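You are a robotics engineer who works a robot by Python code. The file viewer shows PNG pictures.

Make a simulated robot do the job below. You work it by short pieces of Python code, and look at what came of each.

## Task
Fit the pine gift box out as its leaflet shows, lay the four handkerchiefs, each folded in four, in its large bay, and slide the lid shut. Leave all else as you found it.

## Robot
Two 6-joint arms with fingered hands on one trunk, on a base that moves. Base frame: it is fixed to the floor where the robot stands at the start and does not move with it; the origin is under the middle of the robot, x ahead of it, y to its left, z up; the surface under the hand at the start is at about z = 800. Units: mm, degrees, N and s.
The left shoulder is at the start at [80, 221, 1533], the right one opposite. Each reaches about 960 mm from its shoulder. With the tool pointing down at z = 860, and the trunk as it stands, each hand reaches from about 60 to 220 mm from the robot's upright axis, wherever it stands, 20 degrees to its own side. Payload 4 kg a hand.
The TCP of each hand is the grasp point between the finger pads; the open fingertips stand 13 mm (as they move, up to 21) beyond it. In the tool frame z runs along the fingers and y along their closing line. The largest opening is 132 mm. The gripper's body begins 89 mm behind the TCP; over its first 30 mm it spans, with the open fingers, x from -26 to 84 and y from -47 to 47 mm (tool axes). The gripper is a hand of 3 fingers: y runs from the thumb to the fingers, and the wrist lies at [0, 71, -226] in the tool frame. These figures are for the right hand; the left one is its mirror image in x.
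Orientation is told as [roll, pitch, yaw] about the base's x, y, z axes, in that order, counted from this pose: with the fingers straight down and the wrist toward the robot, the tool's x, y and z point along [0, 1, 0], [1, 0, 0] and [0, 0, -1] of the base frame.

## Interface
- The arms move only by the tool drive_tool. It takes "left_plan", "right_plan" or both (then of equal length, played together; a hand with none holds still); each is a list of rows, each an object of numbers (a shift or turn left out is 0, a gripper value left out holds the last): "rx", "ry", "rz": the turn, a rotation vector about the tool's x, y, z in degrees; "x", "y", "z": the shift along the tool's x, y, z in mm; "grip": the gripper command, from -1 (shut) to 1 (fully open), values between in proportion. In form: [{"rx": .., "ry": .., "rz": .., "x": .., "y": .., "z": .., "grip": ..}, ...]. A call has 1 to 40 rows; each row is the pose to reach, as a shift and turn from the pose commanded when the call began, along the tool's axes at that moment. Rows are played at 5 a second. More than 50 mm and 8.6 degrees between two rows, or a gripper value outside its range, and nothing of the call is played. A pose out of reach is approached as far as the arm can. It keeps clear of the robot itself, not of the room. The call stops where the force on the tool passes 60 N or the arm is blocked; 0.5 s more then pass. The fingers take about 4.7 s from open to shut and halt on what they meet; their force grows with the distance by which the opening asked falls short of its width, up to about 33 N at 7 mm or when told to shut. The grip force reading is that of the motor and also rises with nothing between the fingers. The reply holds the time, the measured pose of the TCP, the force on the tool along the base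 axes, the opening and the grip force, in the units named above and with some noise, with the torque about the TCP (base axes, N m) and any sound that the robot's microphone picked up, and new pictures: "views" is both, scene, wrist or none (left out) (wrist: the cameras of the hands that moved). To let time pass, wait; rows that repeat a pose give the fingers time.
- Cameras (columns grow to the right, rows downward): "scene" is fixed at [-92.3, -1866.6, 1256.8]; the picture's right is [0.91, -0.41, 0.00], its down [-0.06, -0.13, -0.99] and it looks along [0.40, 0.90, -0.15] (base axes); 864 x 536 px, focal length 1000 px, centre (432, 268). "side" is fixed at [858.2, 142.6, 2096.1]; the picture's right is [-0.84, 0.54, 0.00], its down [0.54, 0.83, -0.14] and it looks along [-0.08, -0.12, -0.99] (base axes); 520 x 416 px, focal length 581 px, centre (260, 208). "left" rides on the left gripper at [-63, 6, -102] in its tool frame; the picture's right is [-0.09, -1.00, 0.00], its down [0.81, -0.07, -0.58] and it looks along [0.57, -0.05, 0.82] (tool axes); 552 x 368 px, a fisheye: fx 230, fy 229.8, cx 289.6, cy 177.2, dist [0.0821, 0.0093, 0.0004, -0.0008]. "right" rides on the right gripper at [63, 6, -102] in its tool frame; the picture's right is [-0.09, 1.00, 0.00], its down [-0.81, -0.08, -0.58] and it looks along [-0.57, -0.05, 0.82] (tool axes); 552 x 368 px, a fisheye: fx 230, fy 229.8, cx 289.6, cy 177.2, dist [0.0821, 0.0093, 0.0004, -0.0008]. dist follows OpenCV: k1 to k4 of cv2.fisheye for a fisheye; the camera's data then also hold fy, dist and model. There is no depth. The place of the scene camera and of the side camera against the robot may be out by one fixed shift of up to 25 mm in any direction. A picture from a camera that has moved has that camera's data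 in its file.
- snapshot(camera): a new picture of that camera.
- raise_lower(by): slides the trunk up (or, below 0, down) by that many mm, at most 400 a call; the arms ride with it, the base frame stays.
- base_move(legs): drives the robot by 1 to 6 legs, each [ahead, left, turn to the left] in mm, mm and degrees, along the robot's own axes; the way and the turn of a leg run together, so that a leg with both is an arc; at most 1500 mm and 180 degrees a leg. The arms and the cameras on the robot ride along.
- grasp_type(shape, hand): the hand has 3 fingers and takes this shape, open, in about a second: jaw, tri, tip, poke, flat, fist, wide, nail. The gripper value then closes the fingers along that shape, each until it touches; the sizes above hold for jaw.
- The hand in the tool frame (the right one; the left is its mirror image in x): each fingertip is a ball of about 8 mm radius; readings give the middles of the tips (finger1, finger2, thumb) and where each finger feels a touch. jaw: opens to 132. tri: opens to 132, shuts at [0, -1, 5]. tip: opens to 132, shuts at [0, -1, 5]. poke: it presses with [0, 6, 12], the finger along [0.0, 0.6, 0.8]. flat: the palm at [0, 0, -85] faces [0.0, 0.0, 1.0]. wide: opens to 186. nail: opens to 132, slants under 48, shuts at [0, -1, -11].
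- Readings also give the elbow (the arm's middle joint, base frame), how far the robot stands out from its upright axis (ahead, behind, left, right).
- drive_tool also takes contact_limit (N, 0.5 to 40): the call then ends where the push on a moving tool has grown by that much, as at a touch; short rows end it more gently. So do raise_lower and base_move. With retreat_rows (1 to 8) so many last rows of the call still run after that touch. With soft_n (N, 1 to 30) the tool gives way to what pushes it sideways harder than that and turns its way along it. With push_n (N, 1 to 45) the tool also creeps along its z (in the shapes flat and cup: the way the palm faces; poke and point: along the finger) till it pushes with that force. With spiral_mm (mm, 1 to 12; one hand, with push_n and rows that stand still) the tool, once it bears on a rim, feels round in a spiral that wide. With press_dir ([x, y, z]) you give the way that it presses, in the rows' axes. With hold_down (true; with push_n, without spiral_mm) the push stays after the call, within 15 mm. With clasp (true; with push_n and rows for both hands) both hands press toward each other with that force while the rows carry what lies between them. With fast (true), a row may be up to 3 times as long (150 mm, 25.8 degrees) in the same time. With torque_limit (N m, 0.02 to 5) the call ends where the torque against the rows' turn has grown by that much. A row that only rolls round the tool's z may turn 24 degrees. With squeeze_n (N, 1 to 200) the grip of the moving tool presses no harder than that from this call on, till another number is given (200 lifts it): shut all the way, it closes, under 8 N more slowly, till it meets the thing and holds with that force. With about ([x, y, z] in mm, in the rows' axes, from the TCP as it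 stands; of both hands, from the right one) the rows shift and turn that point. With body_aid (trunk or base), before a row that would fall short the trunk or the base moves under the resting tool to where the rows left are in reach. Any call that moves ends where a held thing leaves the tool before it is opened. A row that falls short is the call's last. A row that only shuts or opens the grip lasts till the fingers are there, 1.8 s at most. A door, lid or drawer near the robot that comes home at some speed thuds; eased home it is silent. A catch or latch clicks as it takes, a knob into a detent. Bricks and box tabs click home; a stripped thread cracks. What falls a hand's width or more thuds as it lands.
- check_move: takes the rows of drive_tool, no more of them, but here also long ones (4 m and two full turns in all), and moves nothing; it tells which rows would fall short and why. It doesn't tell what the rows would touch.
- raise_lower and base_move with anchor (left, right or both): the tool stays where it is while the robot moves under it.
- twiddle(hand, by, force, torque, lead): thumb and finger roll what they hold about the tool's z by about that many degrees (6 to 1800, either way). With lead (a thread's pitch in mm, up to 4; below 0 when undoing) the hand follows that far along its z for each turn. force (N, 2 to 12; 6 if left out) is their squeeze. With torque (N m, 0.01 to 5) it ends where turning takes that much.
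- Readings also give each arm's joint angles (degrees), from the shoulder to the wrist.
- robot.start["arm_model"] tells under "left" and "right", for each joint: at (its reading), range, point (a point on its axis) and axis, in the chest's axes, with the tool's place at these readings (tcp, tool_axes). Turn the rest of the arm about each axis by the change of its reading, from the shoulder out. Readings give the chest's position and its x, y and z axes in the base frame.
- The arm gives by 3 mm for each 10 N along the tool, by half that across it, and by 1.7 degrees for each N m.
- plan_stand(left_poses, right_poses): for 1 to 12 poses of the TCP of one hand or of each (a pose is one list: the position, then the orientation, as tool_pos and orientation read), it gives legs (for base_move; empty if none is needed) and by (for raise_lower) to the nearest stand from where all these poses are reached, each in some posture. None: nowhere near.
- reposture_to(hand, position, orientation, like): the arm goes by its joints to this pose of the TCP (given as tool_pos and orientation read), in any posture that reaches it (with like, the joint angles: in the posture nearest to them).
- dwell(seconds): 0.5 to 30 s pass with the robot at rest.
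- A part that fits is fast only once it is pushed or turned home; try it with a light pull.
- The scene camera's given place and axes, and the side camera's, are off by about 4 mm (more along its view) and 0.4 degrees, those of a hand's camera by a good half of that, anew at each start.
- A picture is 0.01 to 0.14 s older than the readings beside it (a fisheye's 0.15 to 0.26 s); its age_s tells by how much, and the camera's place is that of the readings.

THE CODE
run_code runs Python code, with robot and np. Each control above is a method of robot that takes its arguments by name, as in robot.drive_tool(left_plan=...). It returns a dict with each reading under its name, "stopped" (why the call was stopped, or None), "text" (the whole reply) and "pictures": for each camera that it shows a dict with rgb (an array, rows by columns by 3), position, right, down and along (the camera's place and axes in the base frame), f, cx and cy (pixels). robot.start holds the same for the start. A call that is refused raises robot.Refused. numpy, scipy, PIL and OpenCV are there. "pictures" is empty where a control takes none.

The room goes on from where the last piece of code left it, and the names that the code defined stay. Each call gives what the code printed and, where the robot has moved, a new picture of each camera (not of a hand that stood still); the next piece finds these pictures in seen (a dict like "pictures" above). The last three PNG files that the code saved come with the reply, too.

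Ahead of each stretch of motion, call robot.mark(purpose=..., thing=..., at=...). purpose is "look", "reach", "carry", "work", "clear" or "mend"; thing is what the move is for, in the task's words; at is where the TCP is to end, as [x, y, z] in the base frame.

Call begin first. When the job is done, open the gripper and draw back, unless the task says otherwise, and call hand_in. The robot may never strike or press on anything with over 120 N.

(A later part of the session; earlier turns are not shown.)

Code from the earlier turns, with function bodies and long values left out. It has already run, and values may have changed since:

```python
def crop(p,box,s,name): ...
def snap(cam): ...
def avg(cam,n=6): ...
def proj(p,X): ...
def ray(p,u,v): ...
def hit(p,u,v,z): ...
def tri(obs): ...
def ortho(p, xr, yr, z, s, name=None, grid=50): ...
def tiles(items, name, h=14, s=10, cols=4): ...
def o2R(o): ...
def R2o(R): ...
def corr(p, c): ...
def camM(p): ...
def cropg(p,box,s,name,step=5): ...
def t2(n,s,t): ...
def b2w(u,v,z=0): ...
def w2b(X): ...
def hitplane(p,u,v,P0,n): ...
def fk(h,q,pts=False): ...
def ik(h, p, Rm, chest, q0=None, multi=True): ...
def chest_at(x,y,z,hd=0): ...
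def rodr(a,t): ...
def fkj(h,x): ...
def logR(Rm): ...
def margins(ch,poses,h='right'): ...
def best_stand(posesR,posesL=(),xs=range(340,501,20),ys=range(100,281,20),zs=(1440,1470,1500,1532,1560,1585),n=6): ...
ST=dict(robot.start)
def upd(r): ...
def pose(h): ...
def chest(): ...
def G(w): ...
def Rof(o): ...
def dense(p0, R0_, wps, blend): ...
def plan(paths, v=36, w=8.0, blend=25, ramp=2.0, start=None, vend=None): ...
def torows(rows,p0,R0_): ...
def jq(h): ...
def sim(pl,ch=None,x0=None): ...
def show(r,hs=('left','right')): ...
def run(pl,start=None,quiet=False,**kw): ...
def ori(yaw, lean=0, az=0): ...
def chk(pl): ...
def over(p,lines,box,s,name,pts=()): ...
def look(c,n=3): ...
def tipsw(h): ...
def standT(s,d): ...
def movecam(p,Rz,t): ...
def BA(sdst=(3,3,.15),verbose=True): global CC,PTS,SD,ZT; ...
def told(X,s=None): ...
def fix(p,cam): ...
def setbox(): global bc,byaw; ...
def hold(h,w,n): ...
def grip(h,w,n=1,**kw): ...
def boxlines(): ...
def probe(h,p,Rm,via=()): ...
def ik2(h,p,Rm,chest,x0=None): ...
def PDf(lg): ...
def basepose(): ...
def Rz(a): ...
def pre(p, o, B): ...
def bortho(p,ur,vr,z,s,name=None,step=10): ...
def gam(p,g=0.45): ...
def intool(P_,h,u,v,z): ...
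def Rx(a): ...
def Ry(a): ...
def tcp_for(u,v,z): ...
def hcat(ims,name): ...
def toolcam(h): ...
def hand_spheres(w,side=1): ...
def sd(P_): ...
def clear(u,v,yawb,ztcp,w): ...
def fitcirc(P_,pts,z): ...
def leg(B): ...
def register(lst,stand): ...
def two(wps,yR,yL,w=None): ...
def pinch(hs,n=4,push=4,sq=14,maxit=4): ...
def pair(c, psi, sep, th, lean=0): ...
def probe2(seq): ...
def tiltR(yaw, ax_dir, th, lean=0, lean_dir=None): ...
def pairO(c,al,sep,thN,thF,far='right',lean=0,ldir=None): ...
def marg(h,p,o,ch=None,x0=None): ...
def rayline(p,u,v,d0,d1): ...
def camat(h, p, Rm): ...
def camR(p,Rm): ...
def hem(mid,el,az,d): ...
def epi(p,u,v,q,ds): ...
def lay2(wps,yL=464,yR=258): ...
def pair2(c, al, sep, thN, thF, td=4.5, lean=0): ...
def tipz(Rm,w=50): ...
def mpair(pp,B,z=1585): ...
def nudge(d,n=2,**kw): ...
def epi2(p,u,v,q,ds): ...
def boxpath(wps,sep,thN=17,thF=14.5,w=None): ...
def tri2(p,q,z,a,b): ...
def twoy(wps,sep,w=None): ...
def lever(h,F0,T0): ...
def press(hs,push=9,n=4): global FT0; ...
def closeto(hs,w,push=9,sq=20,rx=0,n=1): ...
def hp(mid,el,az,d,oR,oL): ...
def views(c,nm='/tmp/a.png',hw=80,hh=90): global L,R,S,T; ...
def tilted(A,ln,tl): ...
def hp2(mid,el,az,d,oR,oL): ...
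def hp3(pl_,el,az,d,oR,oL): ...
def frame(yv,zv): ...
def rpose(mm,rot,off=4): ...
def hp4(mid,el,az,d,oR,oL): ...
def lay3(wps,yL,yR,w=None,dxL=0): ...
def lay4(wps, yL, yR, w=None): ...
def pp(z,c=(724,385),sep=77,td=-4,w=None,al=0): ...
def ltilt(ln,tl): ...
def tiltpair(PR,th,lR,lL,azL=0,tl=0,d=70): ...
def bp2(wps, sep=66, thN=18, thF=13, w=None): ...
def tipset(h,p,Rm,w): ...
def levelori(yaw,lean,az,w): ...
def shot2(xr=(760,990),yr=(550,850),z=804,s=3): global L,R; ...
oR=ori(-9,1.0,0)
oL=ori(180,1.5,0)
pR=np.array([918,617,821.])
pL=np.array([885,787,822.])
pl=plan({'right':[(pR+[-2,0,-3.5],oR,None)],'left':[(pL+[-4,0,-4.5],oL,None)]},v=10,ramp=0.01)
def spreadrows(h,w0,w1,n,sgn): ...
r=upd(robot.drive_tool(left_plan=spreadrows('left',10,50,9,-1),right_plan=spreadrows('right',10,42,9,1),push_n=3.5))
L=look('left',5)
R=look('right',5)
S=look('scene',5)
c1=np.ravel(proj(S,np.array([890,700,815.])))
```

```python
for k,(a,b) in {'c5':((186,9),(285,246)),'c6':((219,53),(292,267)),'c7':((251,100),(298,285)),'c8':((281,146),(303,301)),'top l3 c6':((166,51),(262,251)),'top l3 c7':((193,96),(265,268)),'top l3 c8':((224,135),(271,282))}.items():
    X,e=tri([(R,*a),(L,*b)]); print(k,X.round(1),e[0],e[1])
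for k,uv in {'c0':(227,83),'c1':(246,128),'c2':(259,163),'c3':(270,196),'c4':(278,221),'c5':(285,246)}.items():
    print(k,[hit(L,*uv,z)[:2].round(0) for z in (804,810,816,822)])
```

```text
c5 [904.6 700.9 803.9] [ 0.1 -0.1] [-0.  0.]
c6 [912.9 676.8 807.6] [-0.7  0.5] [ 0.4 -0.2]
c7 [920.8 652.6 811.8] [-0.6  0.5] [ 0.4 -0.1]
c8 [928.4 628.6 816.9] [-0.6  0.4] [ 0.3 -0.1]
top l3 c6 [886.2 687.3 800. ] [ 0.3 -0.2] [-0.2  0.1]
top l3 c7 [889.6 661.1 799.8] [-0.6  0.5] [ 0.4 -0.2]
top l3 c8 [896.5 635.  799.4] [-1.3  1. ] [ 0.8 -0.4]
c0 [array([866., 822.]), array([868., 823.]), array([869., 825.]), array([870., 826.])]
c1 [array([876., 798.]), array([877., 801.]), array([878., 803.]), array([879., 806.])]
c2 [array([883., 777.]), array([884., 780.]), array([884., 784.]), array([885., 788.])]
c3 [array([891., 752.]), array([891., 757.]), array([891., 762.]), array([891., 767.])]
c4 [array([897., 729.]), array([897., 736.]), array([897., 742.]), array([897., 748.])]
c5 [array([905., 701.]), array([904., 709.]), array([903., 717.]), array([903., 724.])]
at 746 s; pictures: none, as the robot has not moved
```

```python
def bytip(tip,Rm,loc): return np.asarray(tip,float)-Rm@np.asarray(loc,float)
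th=(0,-29.5,4.2)
wp=[(bytip((910,618,815),ori(-9,3,0),th),ori(-9,3,0),42),(bytip((930,628,814.5),ori(-9,12,0),th),ori(-9,12,0),42),(bytip((956,640,814.5),ori(-9,16,0),th),ori(-9,16,0),42)]
pl=plan({'right':wp},v=[4,8,8],w=3,blend=6,ramp=1)
if chk(pl):
    r=run(pl); print([t.round(1) for t in tipsw('left')],[t.round(1) for t in tipsw('right')]); shot2()
```

```text
right 11 rows; margins [16, 15, 14, 14, 15, 16, 17, 19, 20, 22, 23] end [-37.  39.  36.  19. -90.  42.] max dj 4
every row is in reach
t 747.6 stopped: stopped in row 5 (right hand): the held thing left the tool; the commanded pose is now the measured one
  right [944.5, 615.7, 822.5] [0.8, -5.2, -8.9] F [-1.1, -0.5, -1.5] T [0.07, -0.18, -0.04] w 43.5 gf 0.0
   | right joints allow a turn about the tool's z of: [120.0, -220.0]
   | stops so far: 1
   | stopped in row 5 (right hand): the held thing left the tool; the commanded pose is now the measured one
[array([868.9, 798.6, 809.2]), array([868.1, 774.6, 810.7]), array([935.4, 787. , 812.2])] [array([975.4, 623.4, 819.6]), array([971.9, 598.9, 819.8]), array([915.1, 621.4, 815.1])]
at 748 s; pictures: scene, right, side, a.png, b.png
```

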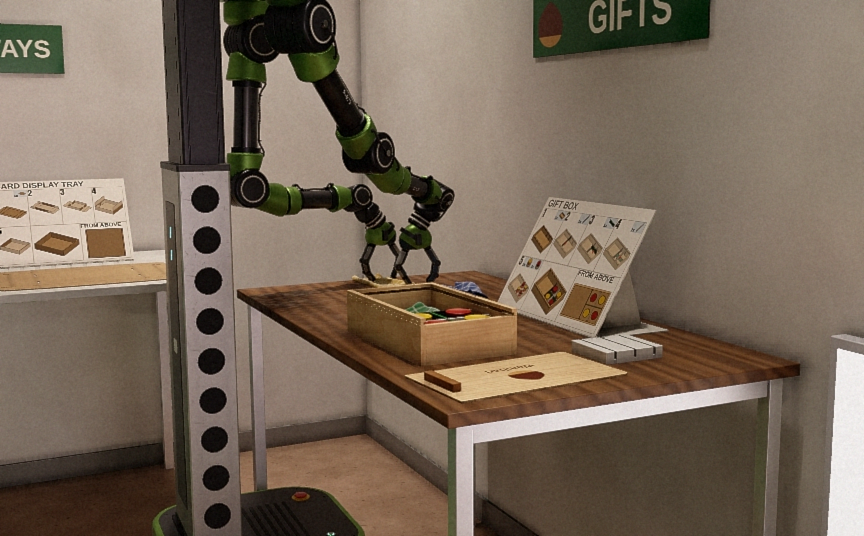

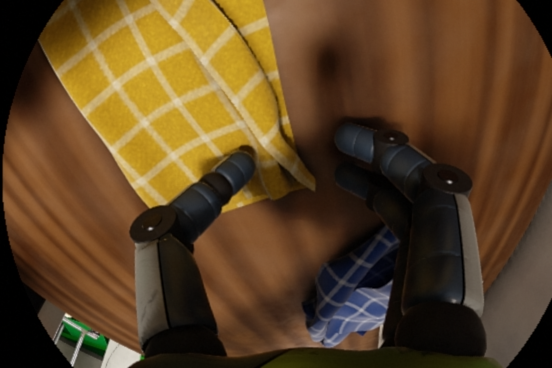

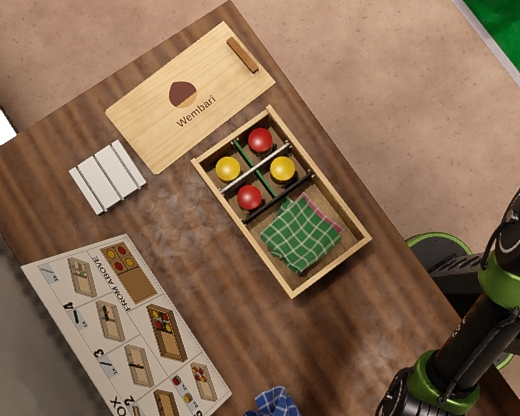

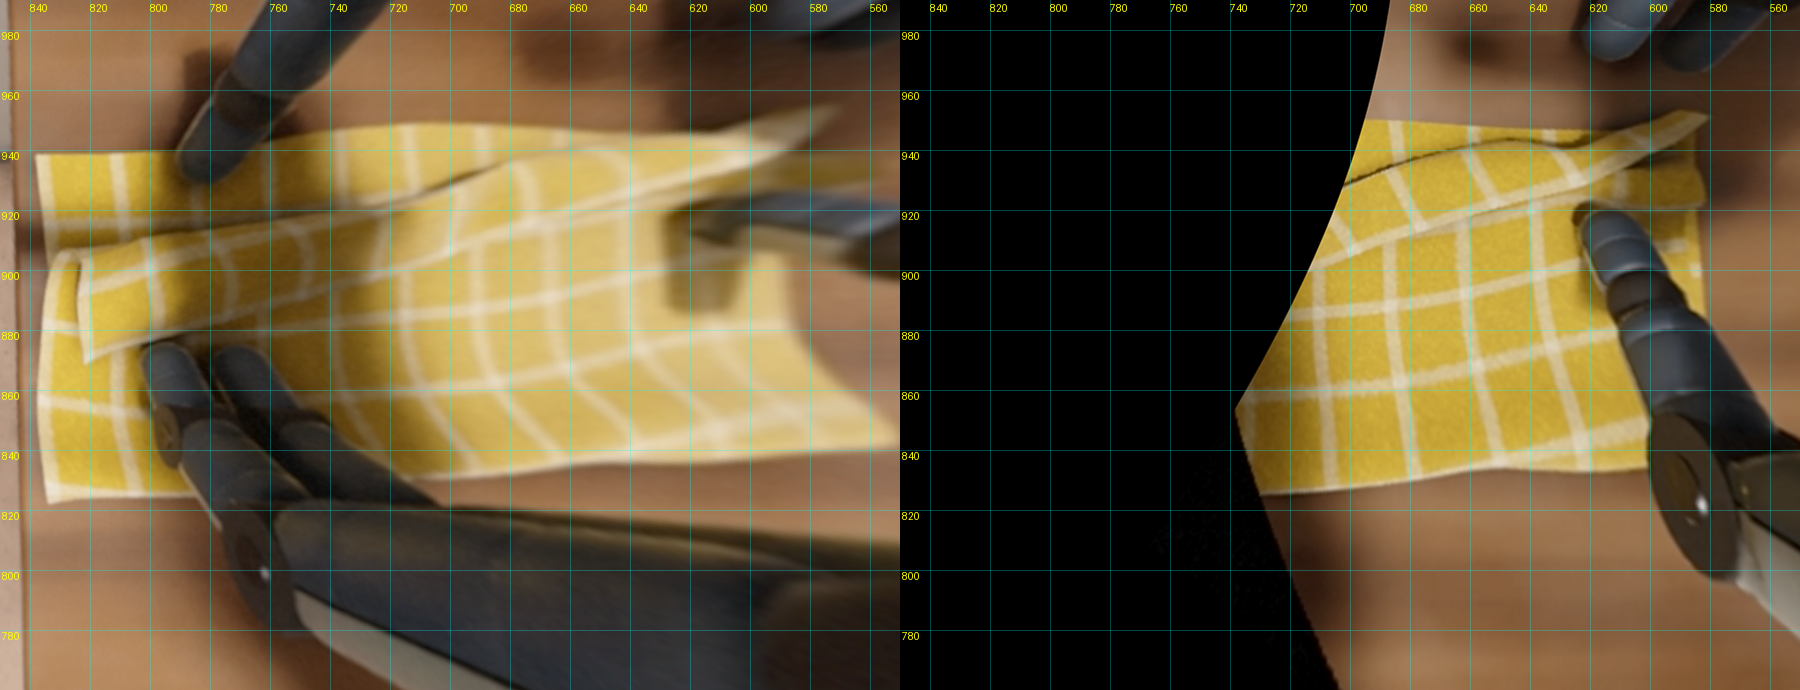

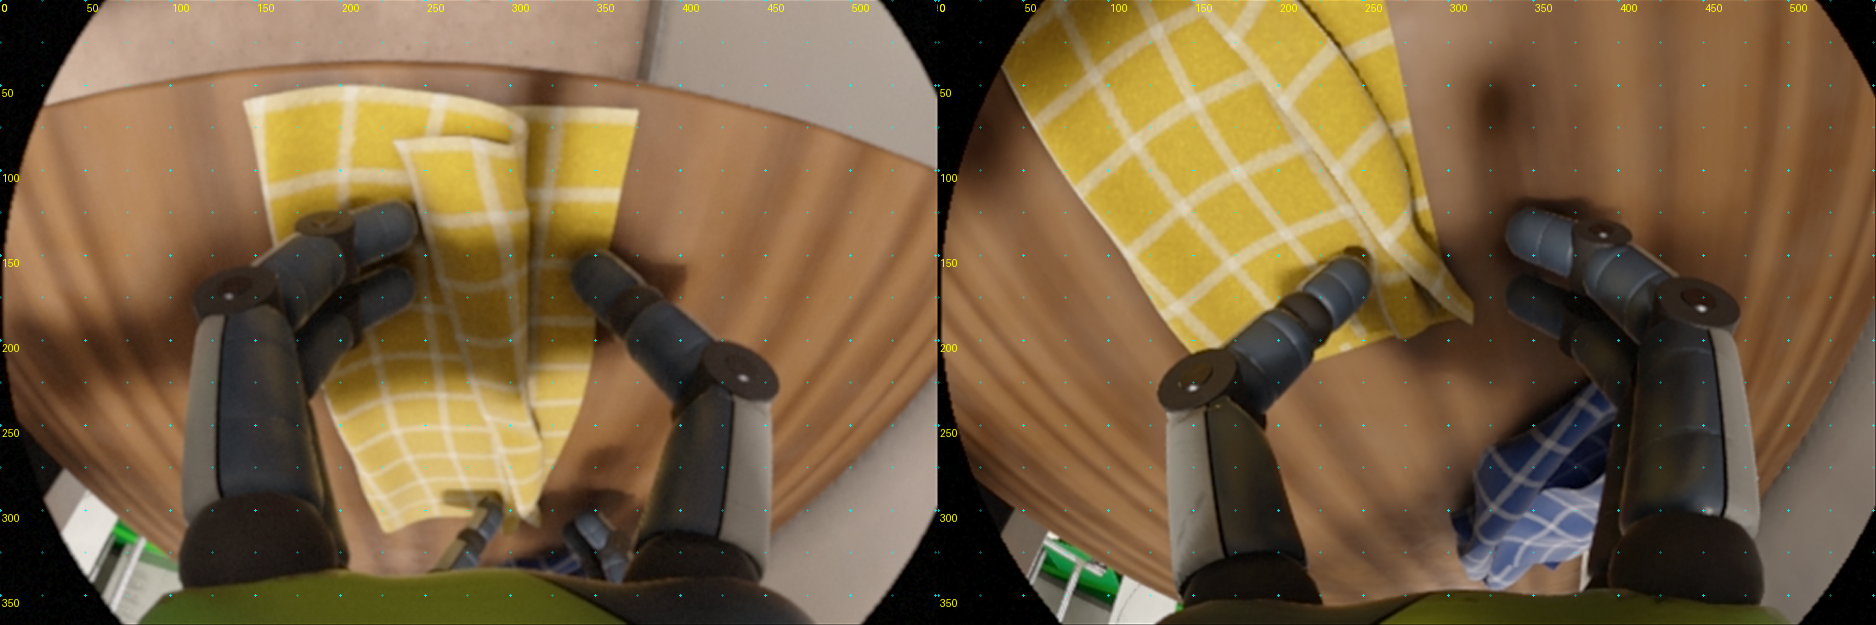

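```python
wp=[(bytip((930,628,814.5),ori(-9,12,0),th),ori(-9,12,0),42),(bytip((958,640,814.5),ori(-9,16,0),th),ori(-9,16,0),42)]
pl=plan({'right':wp},v=[8,8],w=3,blend=6,ramp=1)
r=run(pl); print([t.round(1) for t in tipsw('left')],[t.round(1) for t in tipsw('right')]); shot2()
```

```text
t 749.6 stopped: None
  right [984.7, 635.1, 826.6] [2.7, -15.8, -9.3] F [-2.4, -2.5, -0.8] T [0.34, -0.39, 0.02] w 43.8 gf 0.1
   | right joints allow a turn about the tool's z of: [120.0, -30.0]
   | stops so far: 1
[array([868.5, 798.8, 809. ]), array([867.7, 774.8, 810.5]), array([935. , 787.2, 812. ])] [array([1015.6,  642.8,  829.6]), array([1012.1,  618.3,  829. ]), array([957.2, 640.8, 813.8])]
at 750 s; pictures: scene, right, side, a.png, b.png
```

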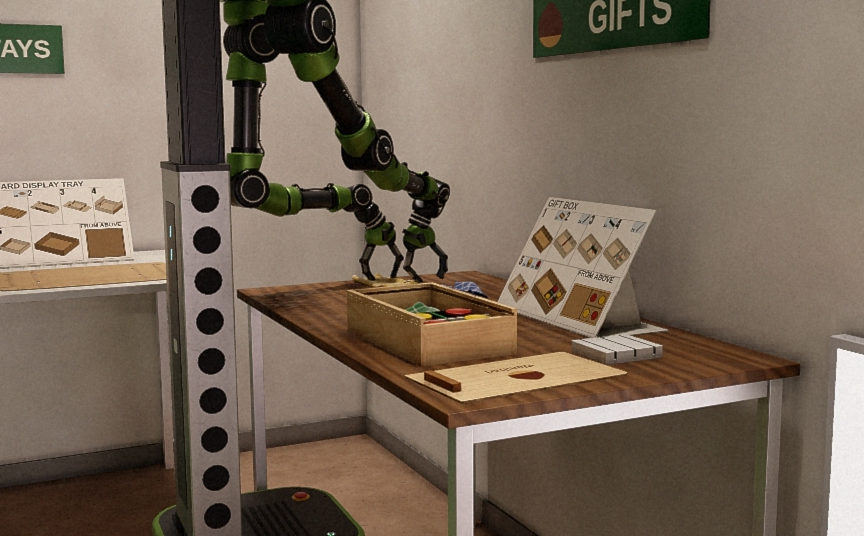

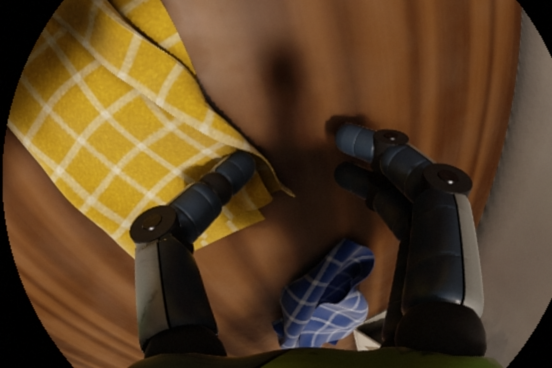

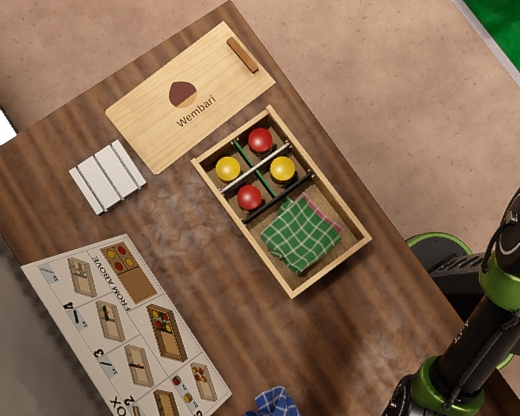

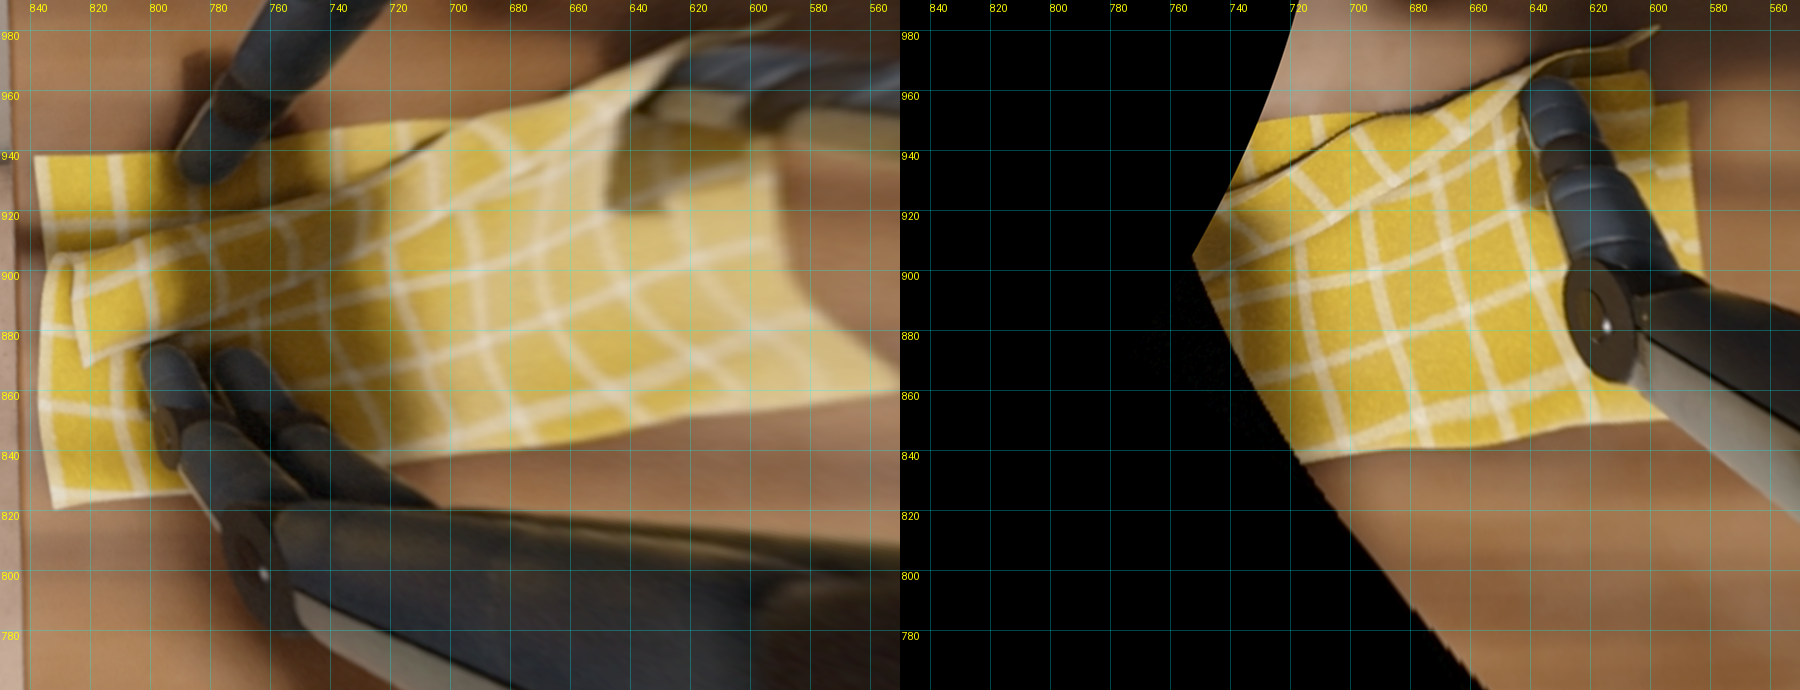

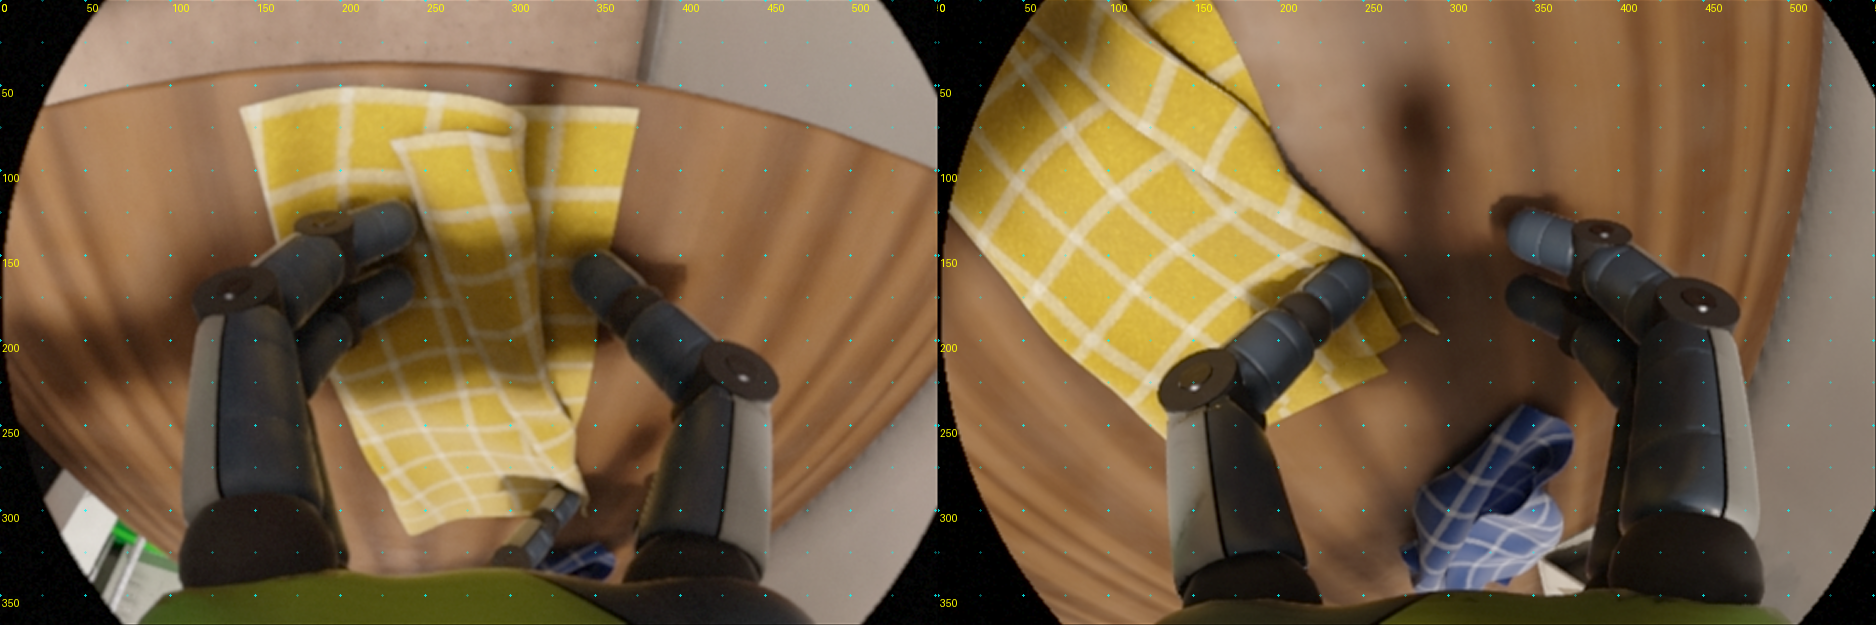

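```python
L=look('left',5);R=look('right',5)
hcat([cropg(gam(L,0.7),(260,200,380,330),7,None,5),cropg(gam(R,0.6),(170,90,320,240),6,None,5)],'/tmp/a.png')
```

```text
at 750 s; pictures: a.png
```

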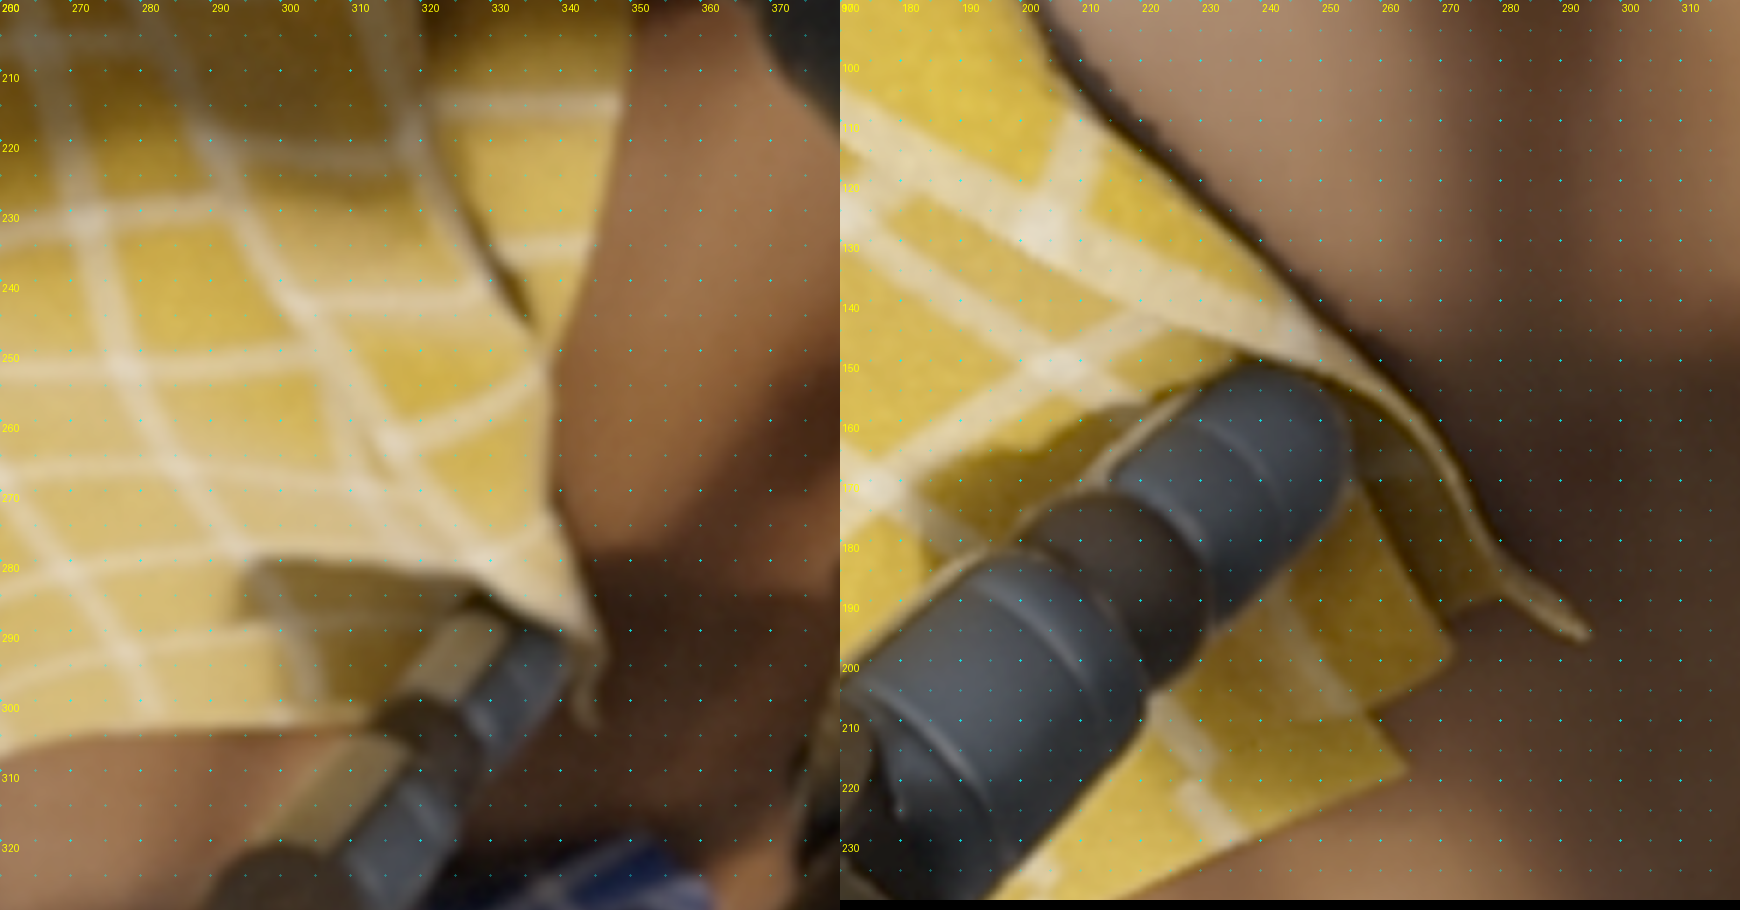

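```python
for k,(a,b) in {'c7':((203,127),(328,280)),'c8':((246,145),(341,288)),'corner':((294,196),(345,304)),'l2 c8':((206,151),(322,281)),'l3 c8':((173,170),(294,279))}.items():
    X,e=tri([(R,*a),(L,*b)]); print(k,X.round(1),e[0],e[1])
for k,uv in {'c7':(203,127),'c8':(246,145),'mid':(266,160),'c9':(278,181),'corner':(294,196),'ridge end':(272,198),'bot corner':(265,218)}.items():
    print(k,[hit(R,*uv,z)[:2].round(0) for z in (802,810,816,822)])
```

```text
c7 [946.5 666.3 814.1] [-1.1  1.3] [ 0.8 -0.4]
c8 [963.4 648.6 813.2] [-0.9  1. ] [ 0.7 -0.3]
corner [980.5 602.  809.7] [-0.2  0.2] [ 0.2 -0.1]
l2 c8 [942.9 652.5 808.3] [ 1.  -1.3] [-0.8  0.5]
l3 c8 [917.7 646.6 802.6] [ 0.1 -0.1] [-0.1  0. ]
c7 [array([945., 663.]), array([947., 666.]), array([948., 667.]), array([949., 669.])]
c8 [array([964., 644.]), array([964., 648.]), array([964., 650.]), array([964., 653.])]
mid [array([972., 630.]), array([971., 635.]), array([971., 638.]), array([971., 641.])]
c9 [array([974., 613.]), array([974., 618.]), array([974., 622.]), array([973., 626.])]
corner [array([981., 596.]), array([981., 602.]), array([980., 607.]), array([979., 612.])]
ridge end [array([967., 601.]), array([967., 607.]), array([967., 612.]), array([967., 616.])]
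bot corner [array([957., 586.]), array([957., 593.]), array([958., 599.]), array([959., 604.])]
at 750 s; pictures: none, as the robot has not moved
```

```python
def thw(w): return (0,-w/2-8.5,4.2)
wp=[(bytip((955,639,811.8),ori(-8,14,0),thw(42)),ori(-8,14,0),42),(bytip((930,633,811.5),ori(-4,2,0),thw(42)),ori(-4,2,0),42)]
pl=plan({'right':wp},v=[4,7],w=2.5,blend=3,ramp=1)
if not chk(pl):
    wp[1]=(bytip((928,633,811.5),ori(-4,7,0),thw(42)),ori(-4,7,0),42); pl=plan({'right':wp},v=[4,7],w=2.5,blend=3,ramp=1); ok=chk(pl)
else: ok=True
if ok:
    r=run(pl); print([t.round(1) for t in tipsw('left')],[t.round(1) for t in tipsw('right')]); shot2()
    hcat([cropg(gam(L,0.7),(240,200,360,330),7,None,5),cropg(gam(R,0.6),(170,90,340,240),6,None,5)],'/tmp/c.png')
```

```text
right 8 rows; margins [23, 24, 18, -99, -99, -99, -99, -99] end [-36.  44.  26.  23. -99.  36.] max dj 13
right hand would fall short: row 6, 7, 8 (row 6: the arm is stretched; short by 5.0 mm and 3.0 degrees; the last pose is in reach with the trunk moved by -50.0 mm; with body_aid the robot looks for a place from which the rows are in reach)
right 6 rows; margins [23, 24, 22, 20, 16, 14] end [-37.  47.  18.  21. -91.  35.] max dj 5
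every row is in reach
t 751.4 stopped: None
  right [956.8, 631.2, 819.4] [0.5, -6.9, -4.3] F [-0.1, -0.6, 0.1] T [0.09, -0.02, -0.02] w 43.8 gf 0.2
   | right joints allow a turn about the tool's z of: [130.0, 0.0]
   | stops so far: 1
[array([867.4, 798.3, 809.7]), array([867.6, 774.9, 810.1]), array([934.9, 787.3, 811.6])] [array([987.1, 641.3, 817.3]), array([985.5, 616.7, 817.7]), array([927.2, 634.5, 811.1])]
at 751 s; pictures: scene, right, side, a.png, b.png, c.png
```

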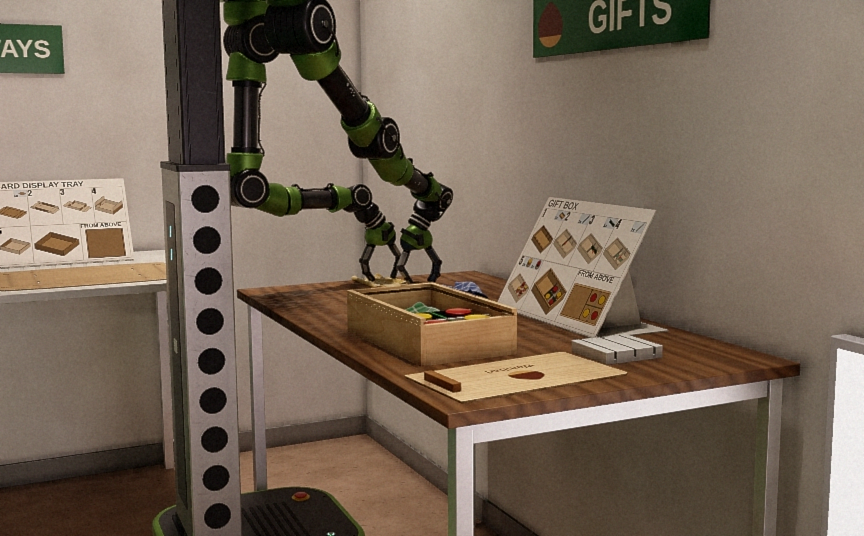

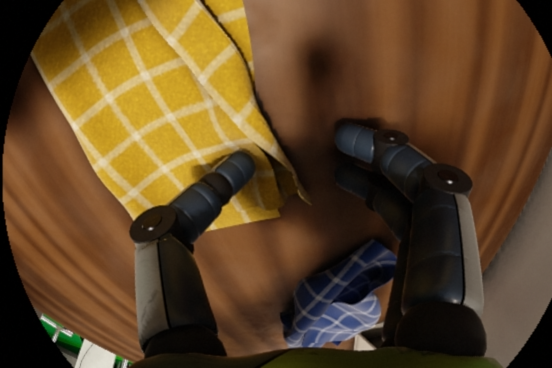

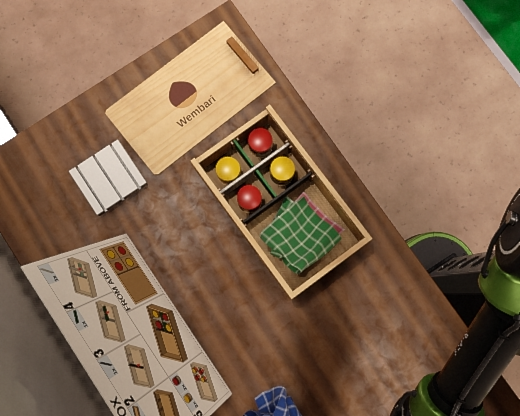

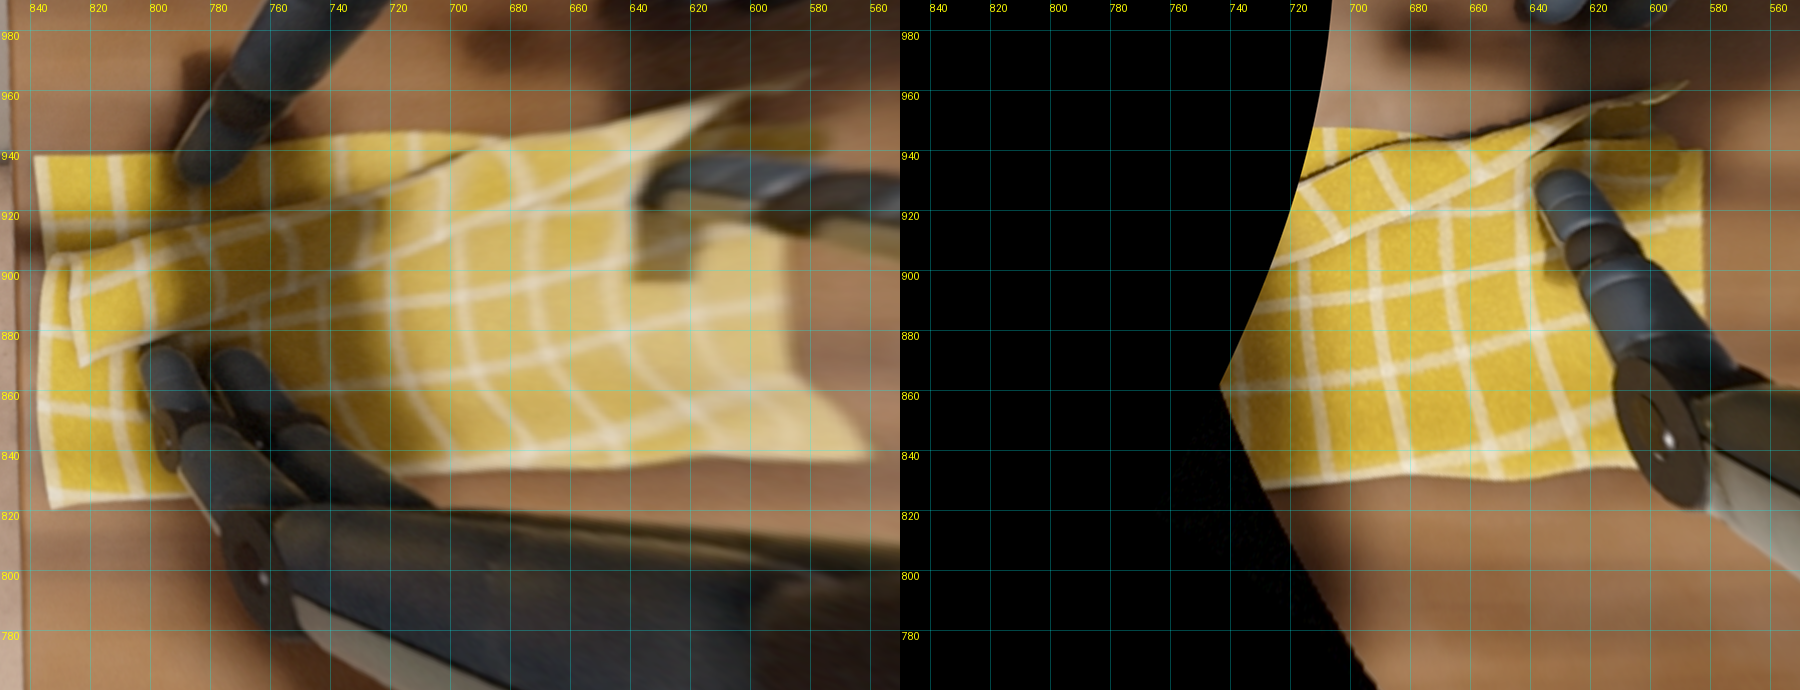

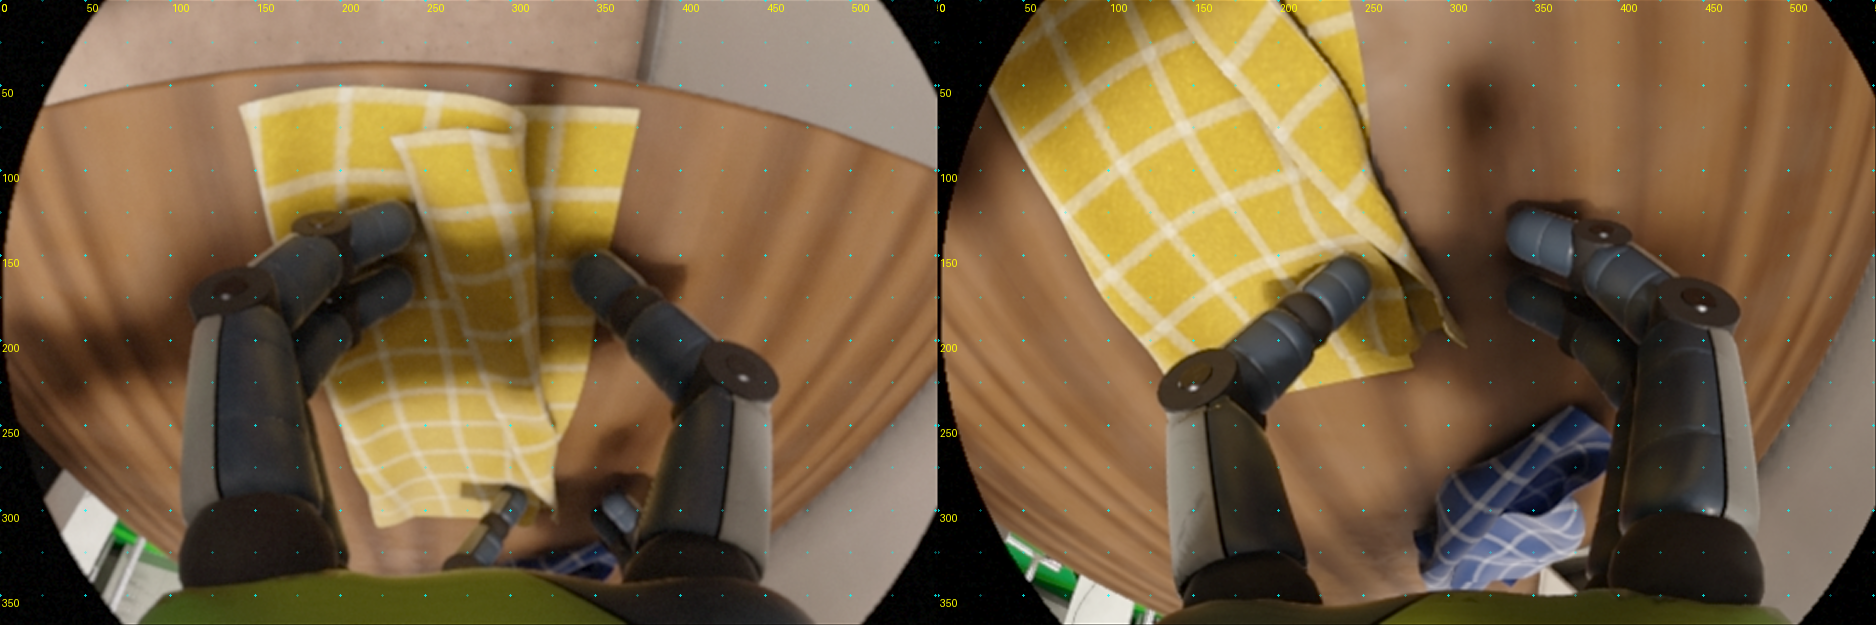

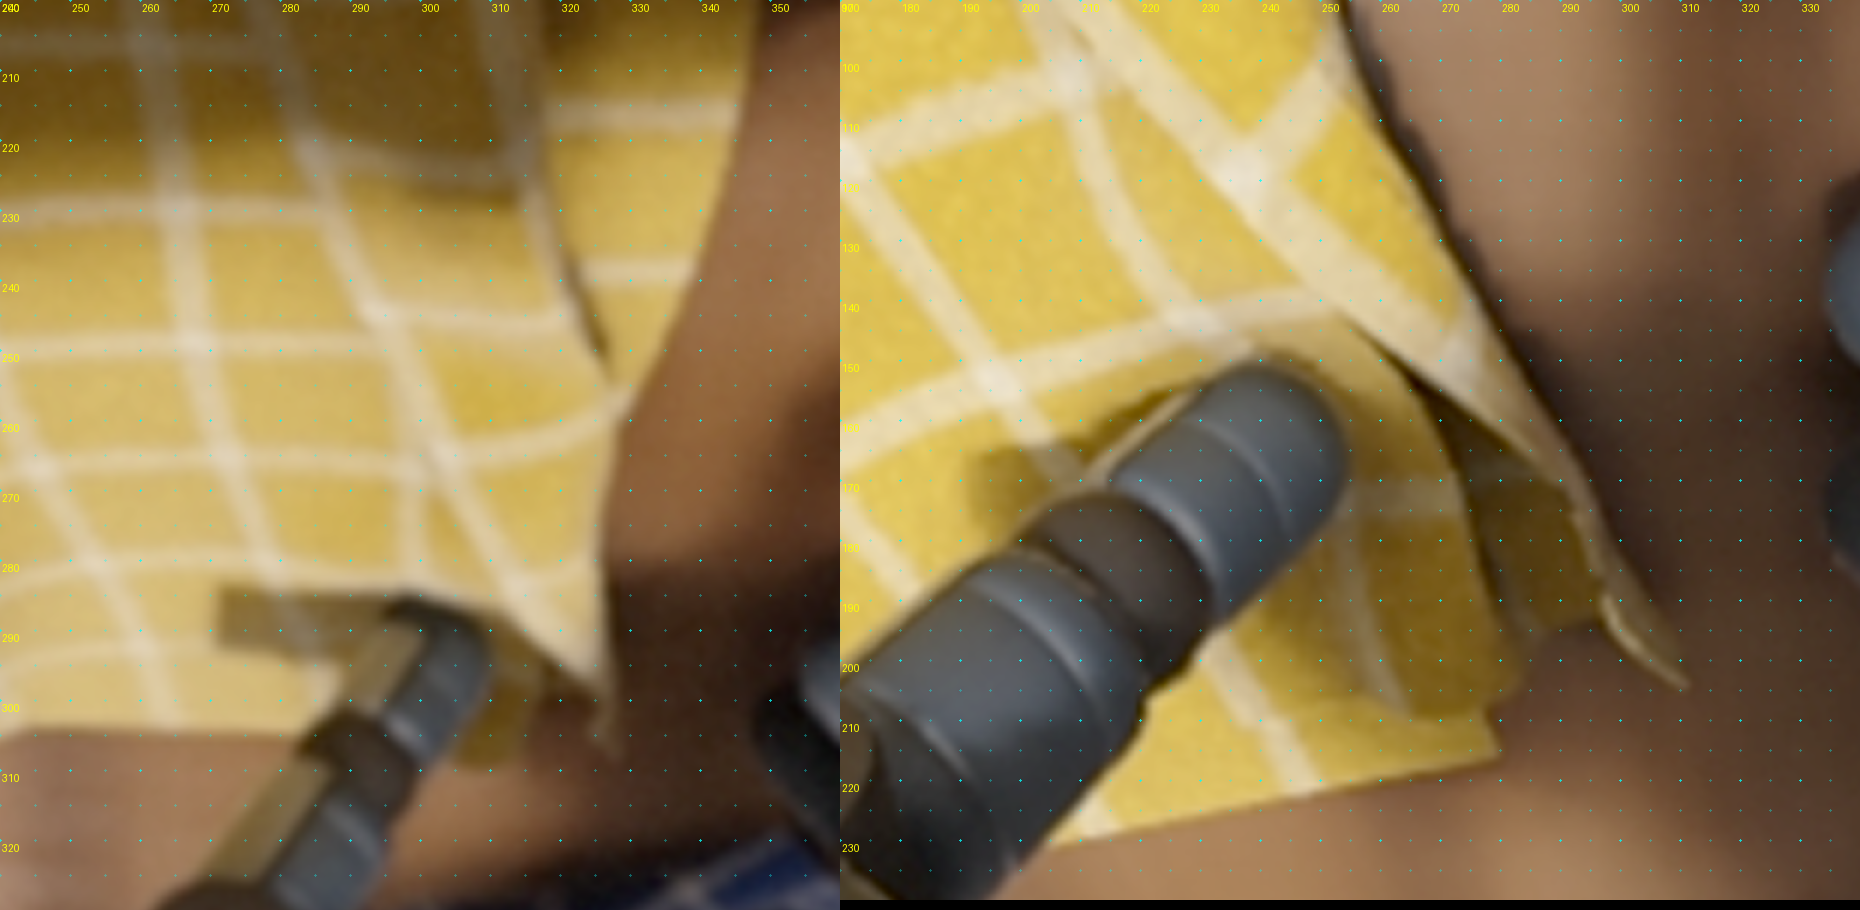

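```python
p0,R0=pose('right'); o7=ori(-4,7,0)
seq=[((956,631.5,822),42),((956,631.5,822.3),35),((956,631.5,822.0),29),((956,631.5,821.4),23),((956,631.5,820.5),17),((955,631.5,818.5),14),((953,631.5,817.3),13),((951,631.5,817),13)]
pl={'right':[(np.array(p,float),o7,w) for p,w in seq]}
if chk(pl):
    r=run(pl); print([t.round(1) for t in tipsw('right')])
    R=look('right'); a=cropg(gam(R,0.6),(200,90,370,240),5,None,5)
    a.save('/tmp/c.png')
```

```text
right 8 rows; margins [18, 18, 18, 18, 17, 16, 17, 19] end [-37.  44.  23.  21. -93.  37.] max dj 3
every row is in reach
t 755.0 stopped: None
  right [951.5, 631.3, 816.7] [0.4, -6.8, -3.8] F [-0.2, 0.1, 0.5] T [-0.04, -0.07, 0.0] w 12.2 gf 0.0
   | right joints allow a turn about the tool's z of: [130.0, -10.0]
   | stops so far: 1
[array([966.7, 642.2, 813. ]), array([964.1, 618.6, 812.4]), array([937.9, 631.8, 811.6])]
at 755 s; pictures: scene, right, side, c.png
```

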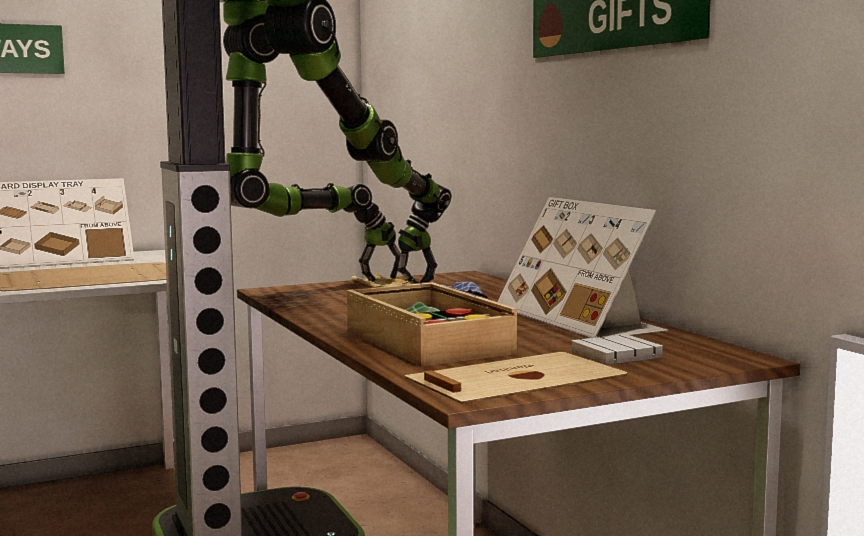

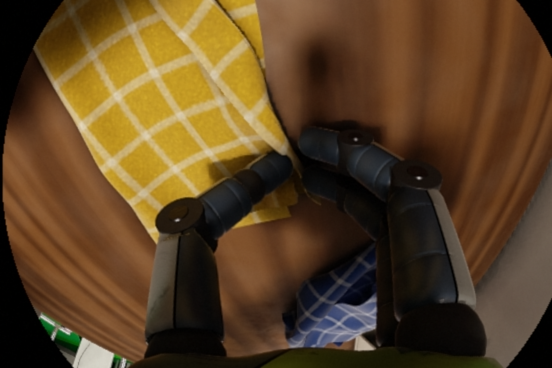

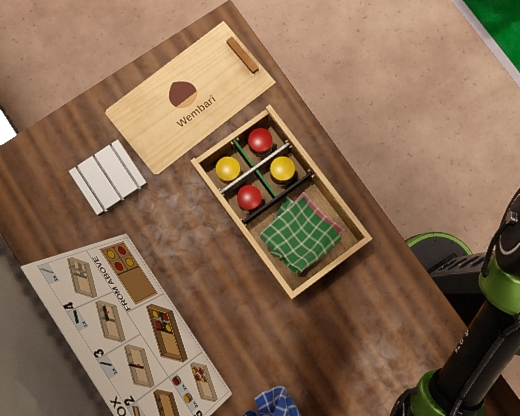

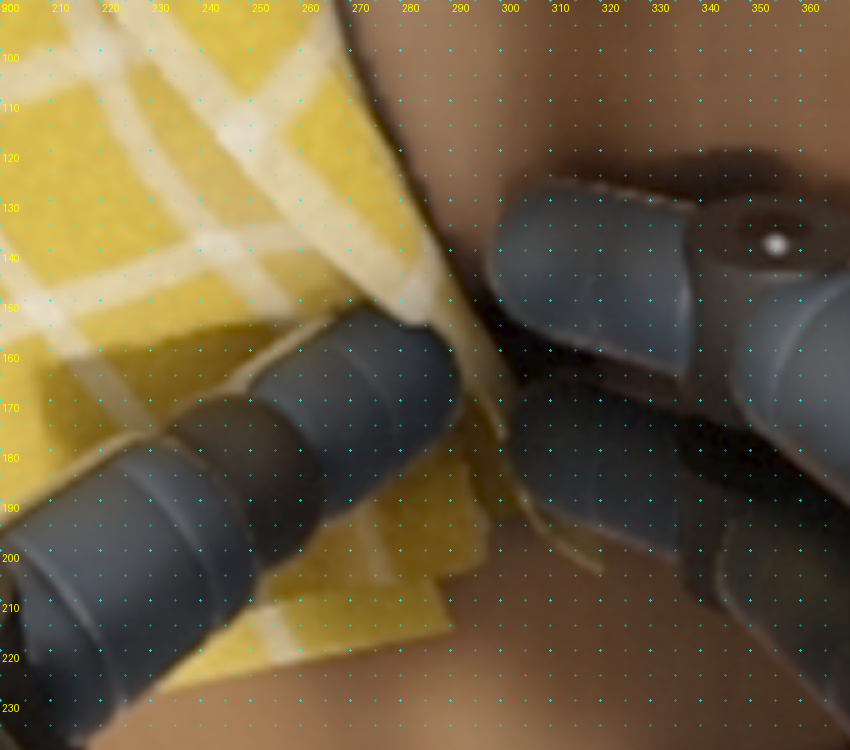

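```python
pl={'right':[(np.array(p,float),o7,-1) for p in [(950,631.5,816.2),(948,631.5,815.8),(946,631.5,815.6),(946,631.5,815.6),(946,631.5,815.6)]]}
rows=torows([(p,Rm,None) for p,Rm,w in pl['right']],*pose('right'))
for q in rows: q['grip']=-1
r=upd(robot.drive_tool(right_plan=rows,squeeze_n=18)); show(r,['right'])
if ST['right_finger_force']<10:
    r=upd(robot.drive_tool(right_plan=[{'grip':-1}]*2)); show(r,['right'])
print(ST['right_fingertips'])
R=look('right'); cropg(gam(R,0.6),(200,90,370,240),5,'/tmp/c.png',5)
```

```text
t 756.3 stopped: None
  right [945.9, 631.9, 816.4] [0.6, -7.2, -4.2] F [0.1, -0.6, 1.3] T [0.15, 0.03, -0.01] w 0.0 gf 18.1
   | left_mean force: [-0.1, -0.05, 1.4]
   | right_mean force: [0.53, -0.35, 1.66]
   | right joints allow a turn about the tool's z of: [120.0, -20.0]
   | stops so far: 1
[[12.2, 5.5, 5.9], [-12.4, 3.3, 5.1], [0.1, -5.1, 3.8]]
at 756 s; pictures: scene, right, side, c.png
```

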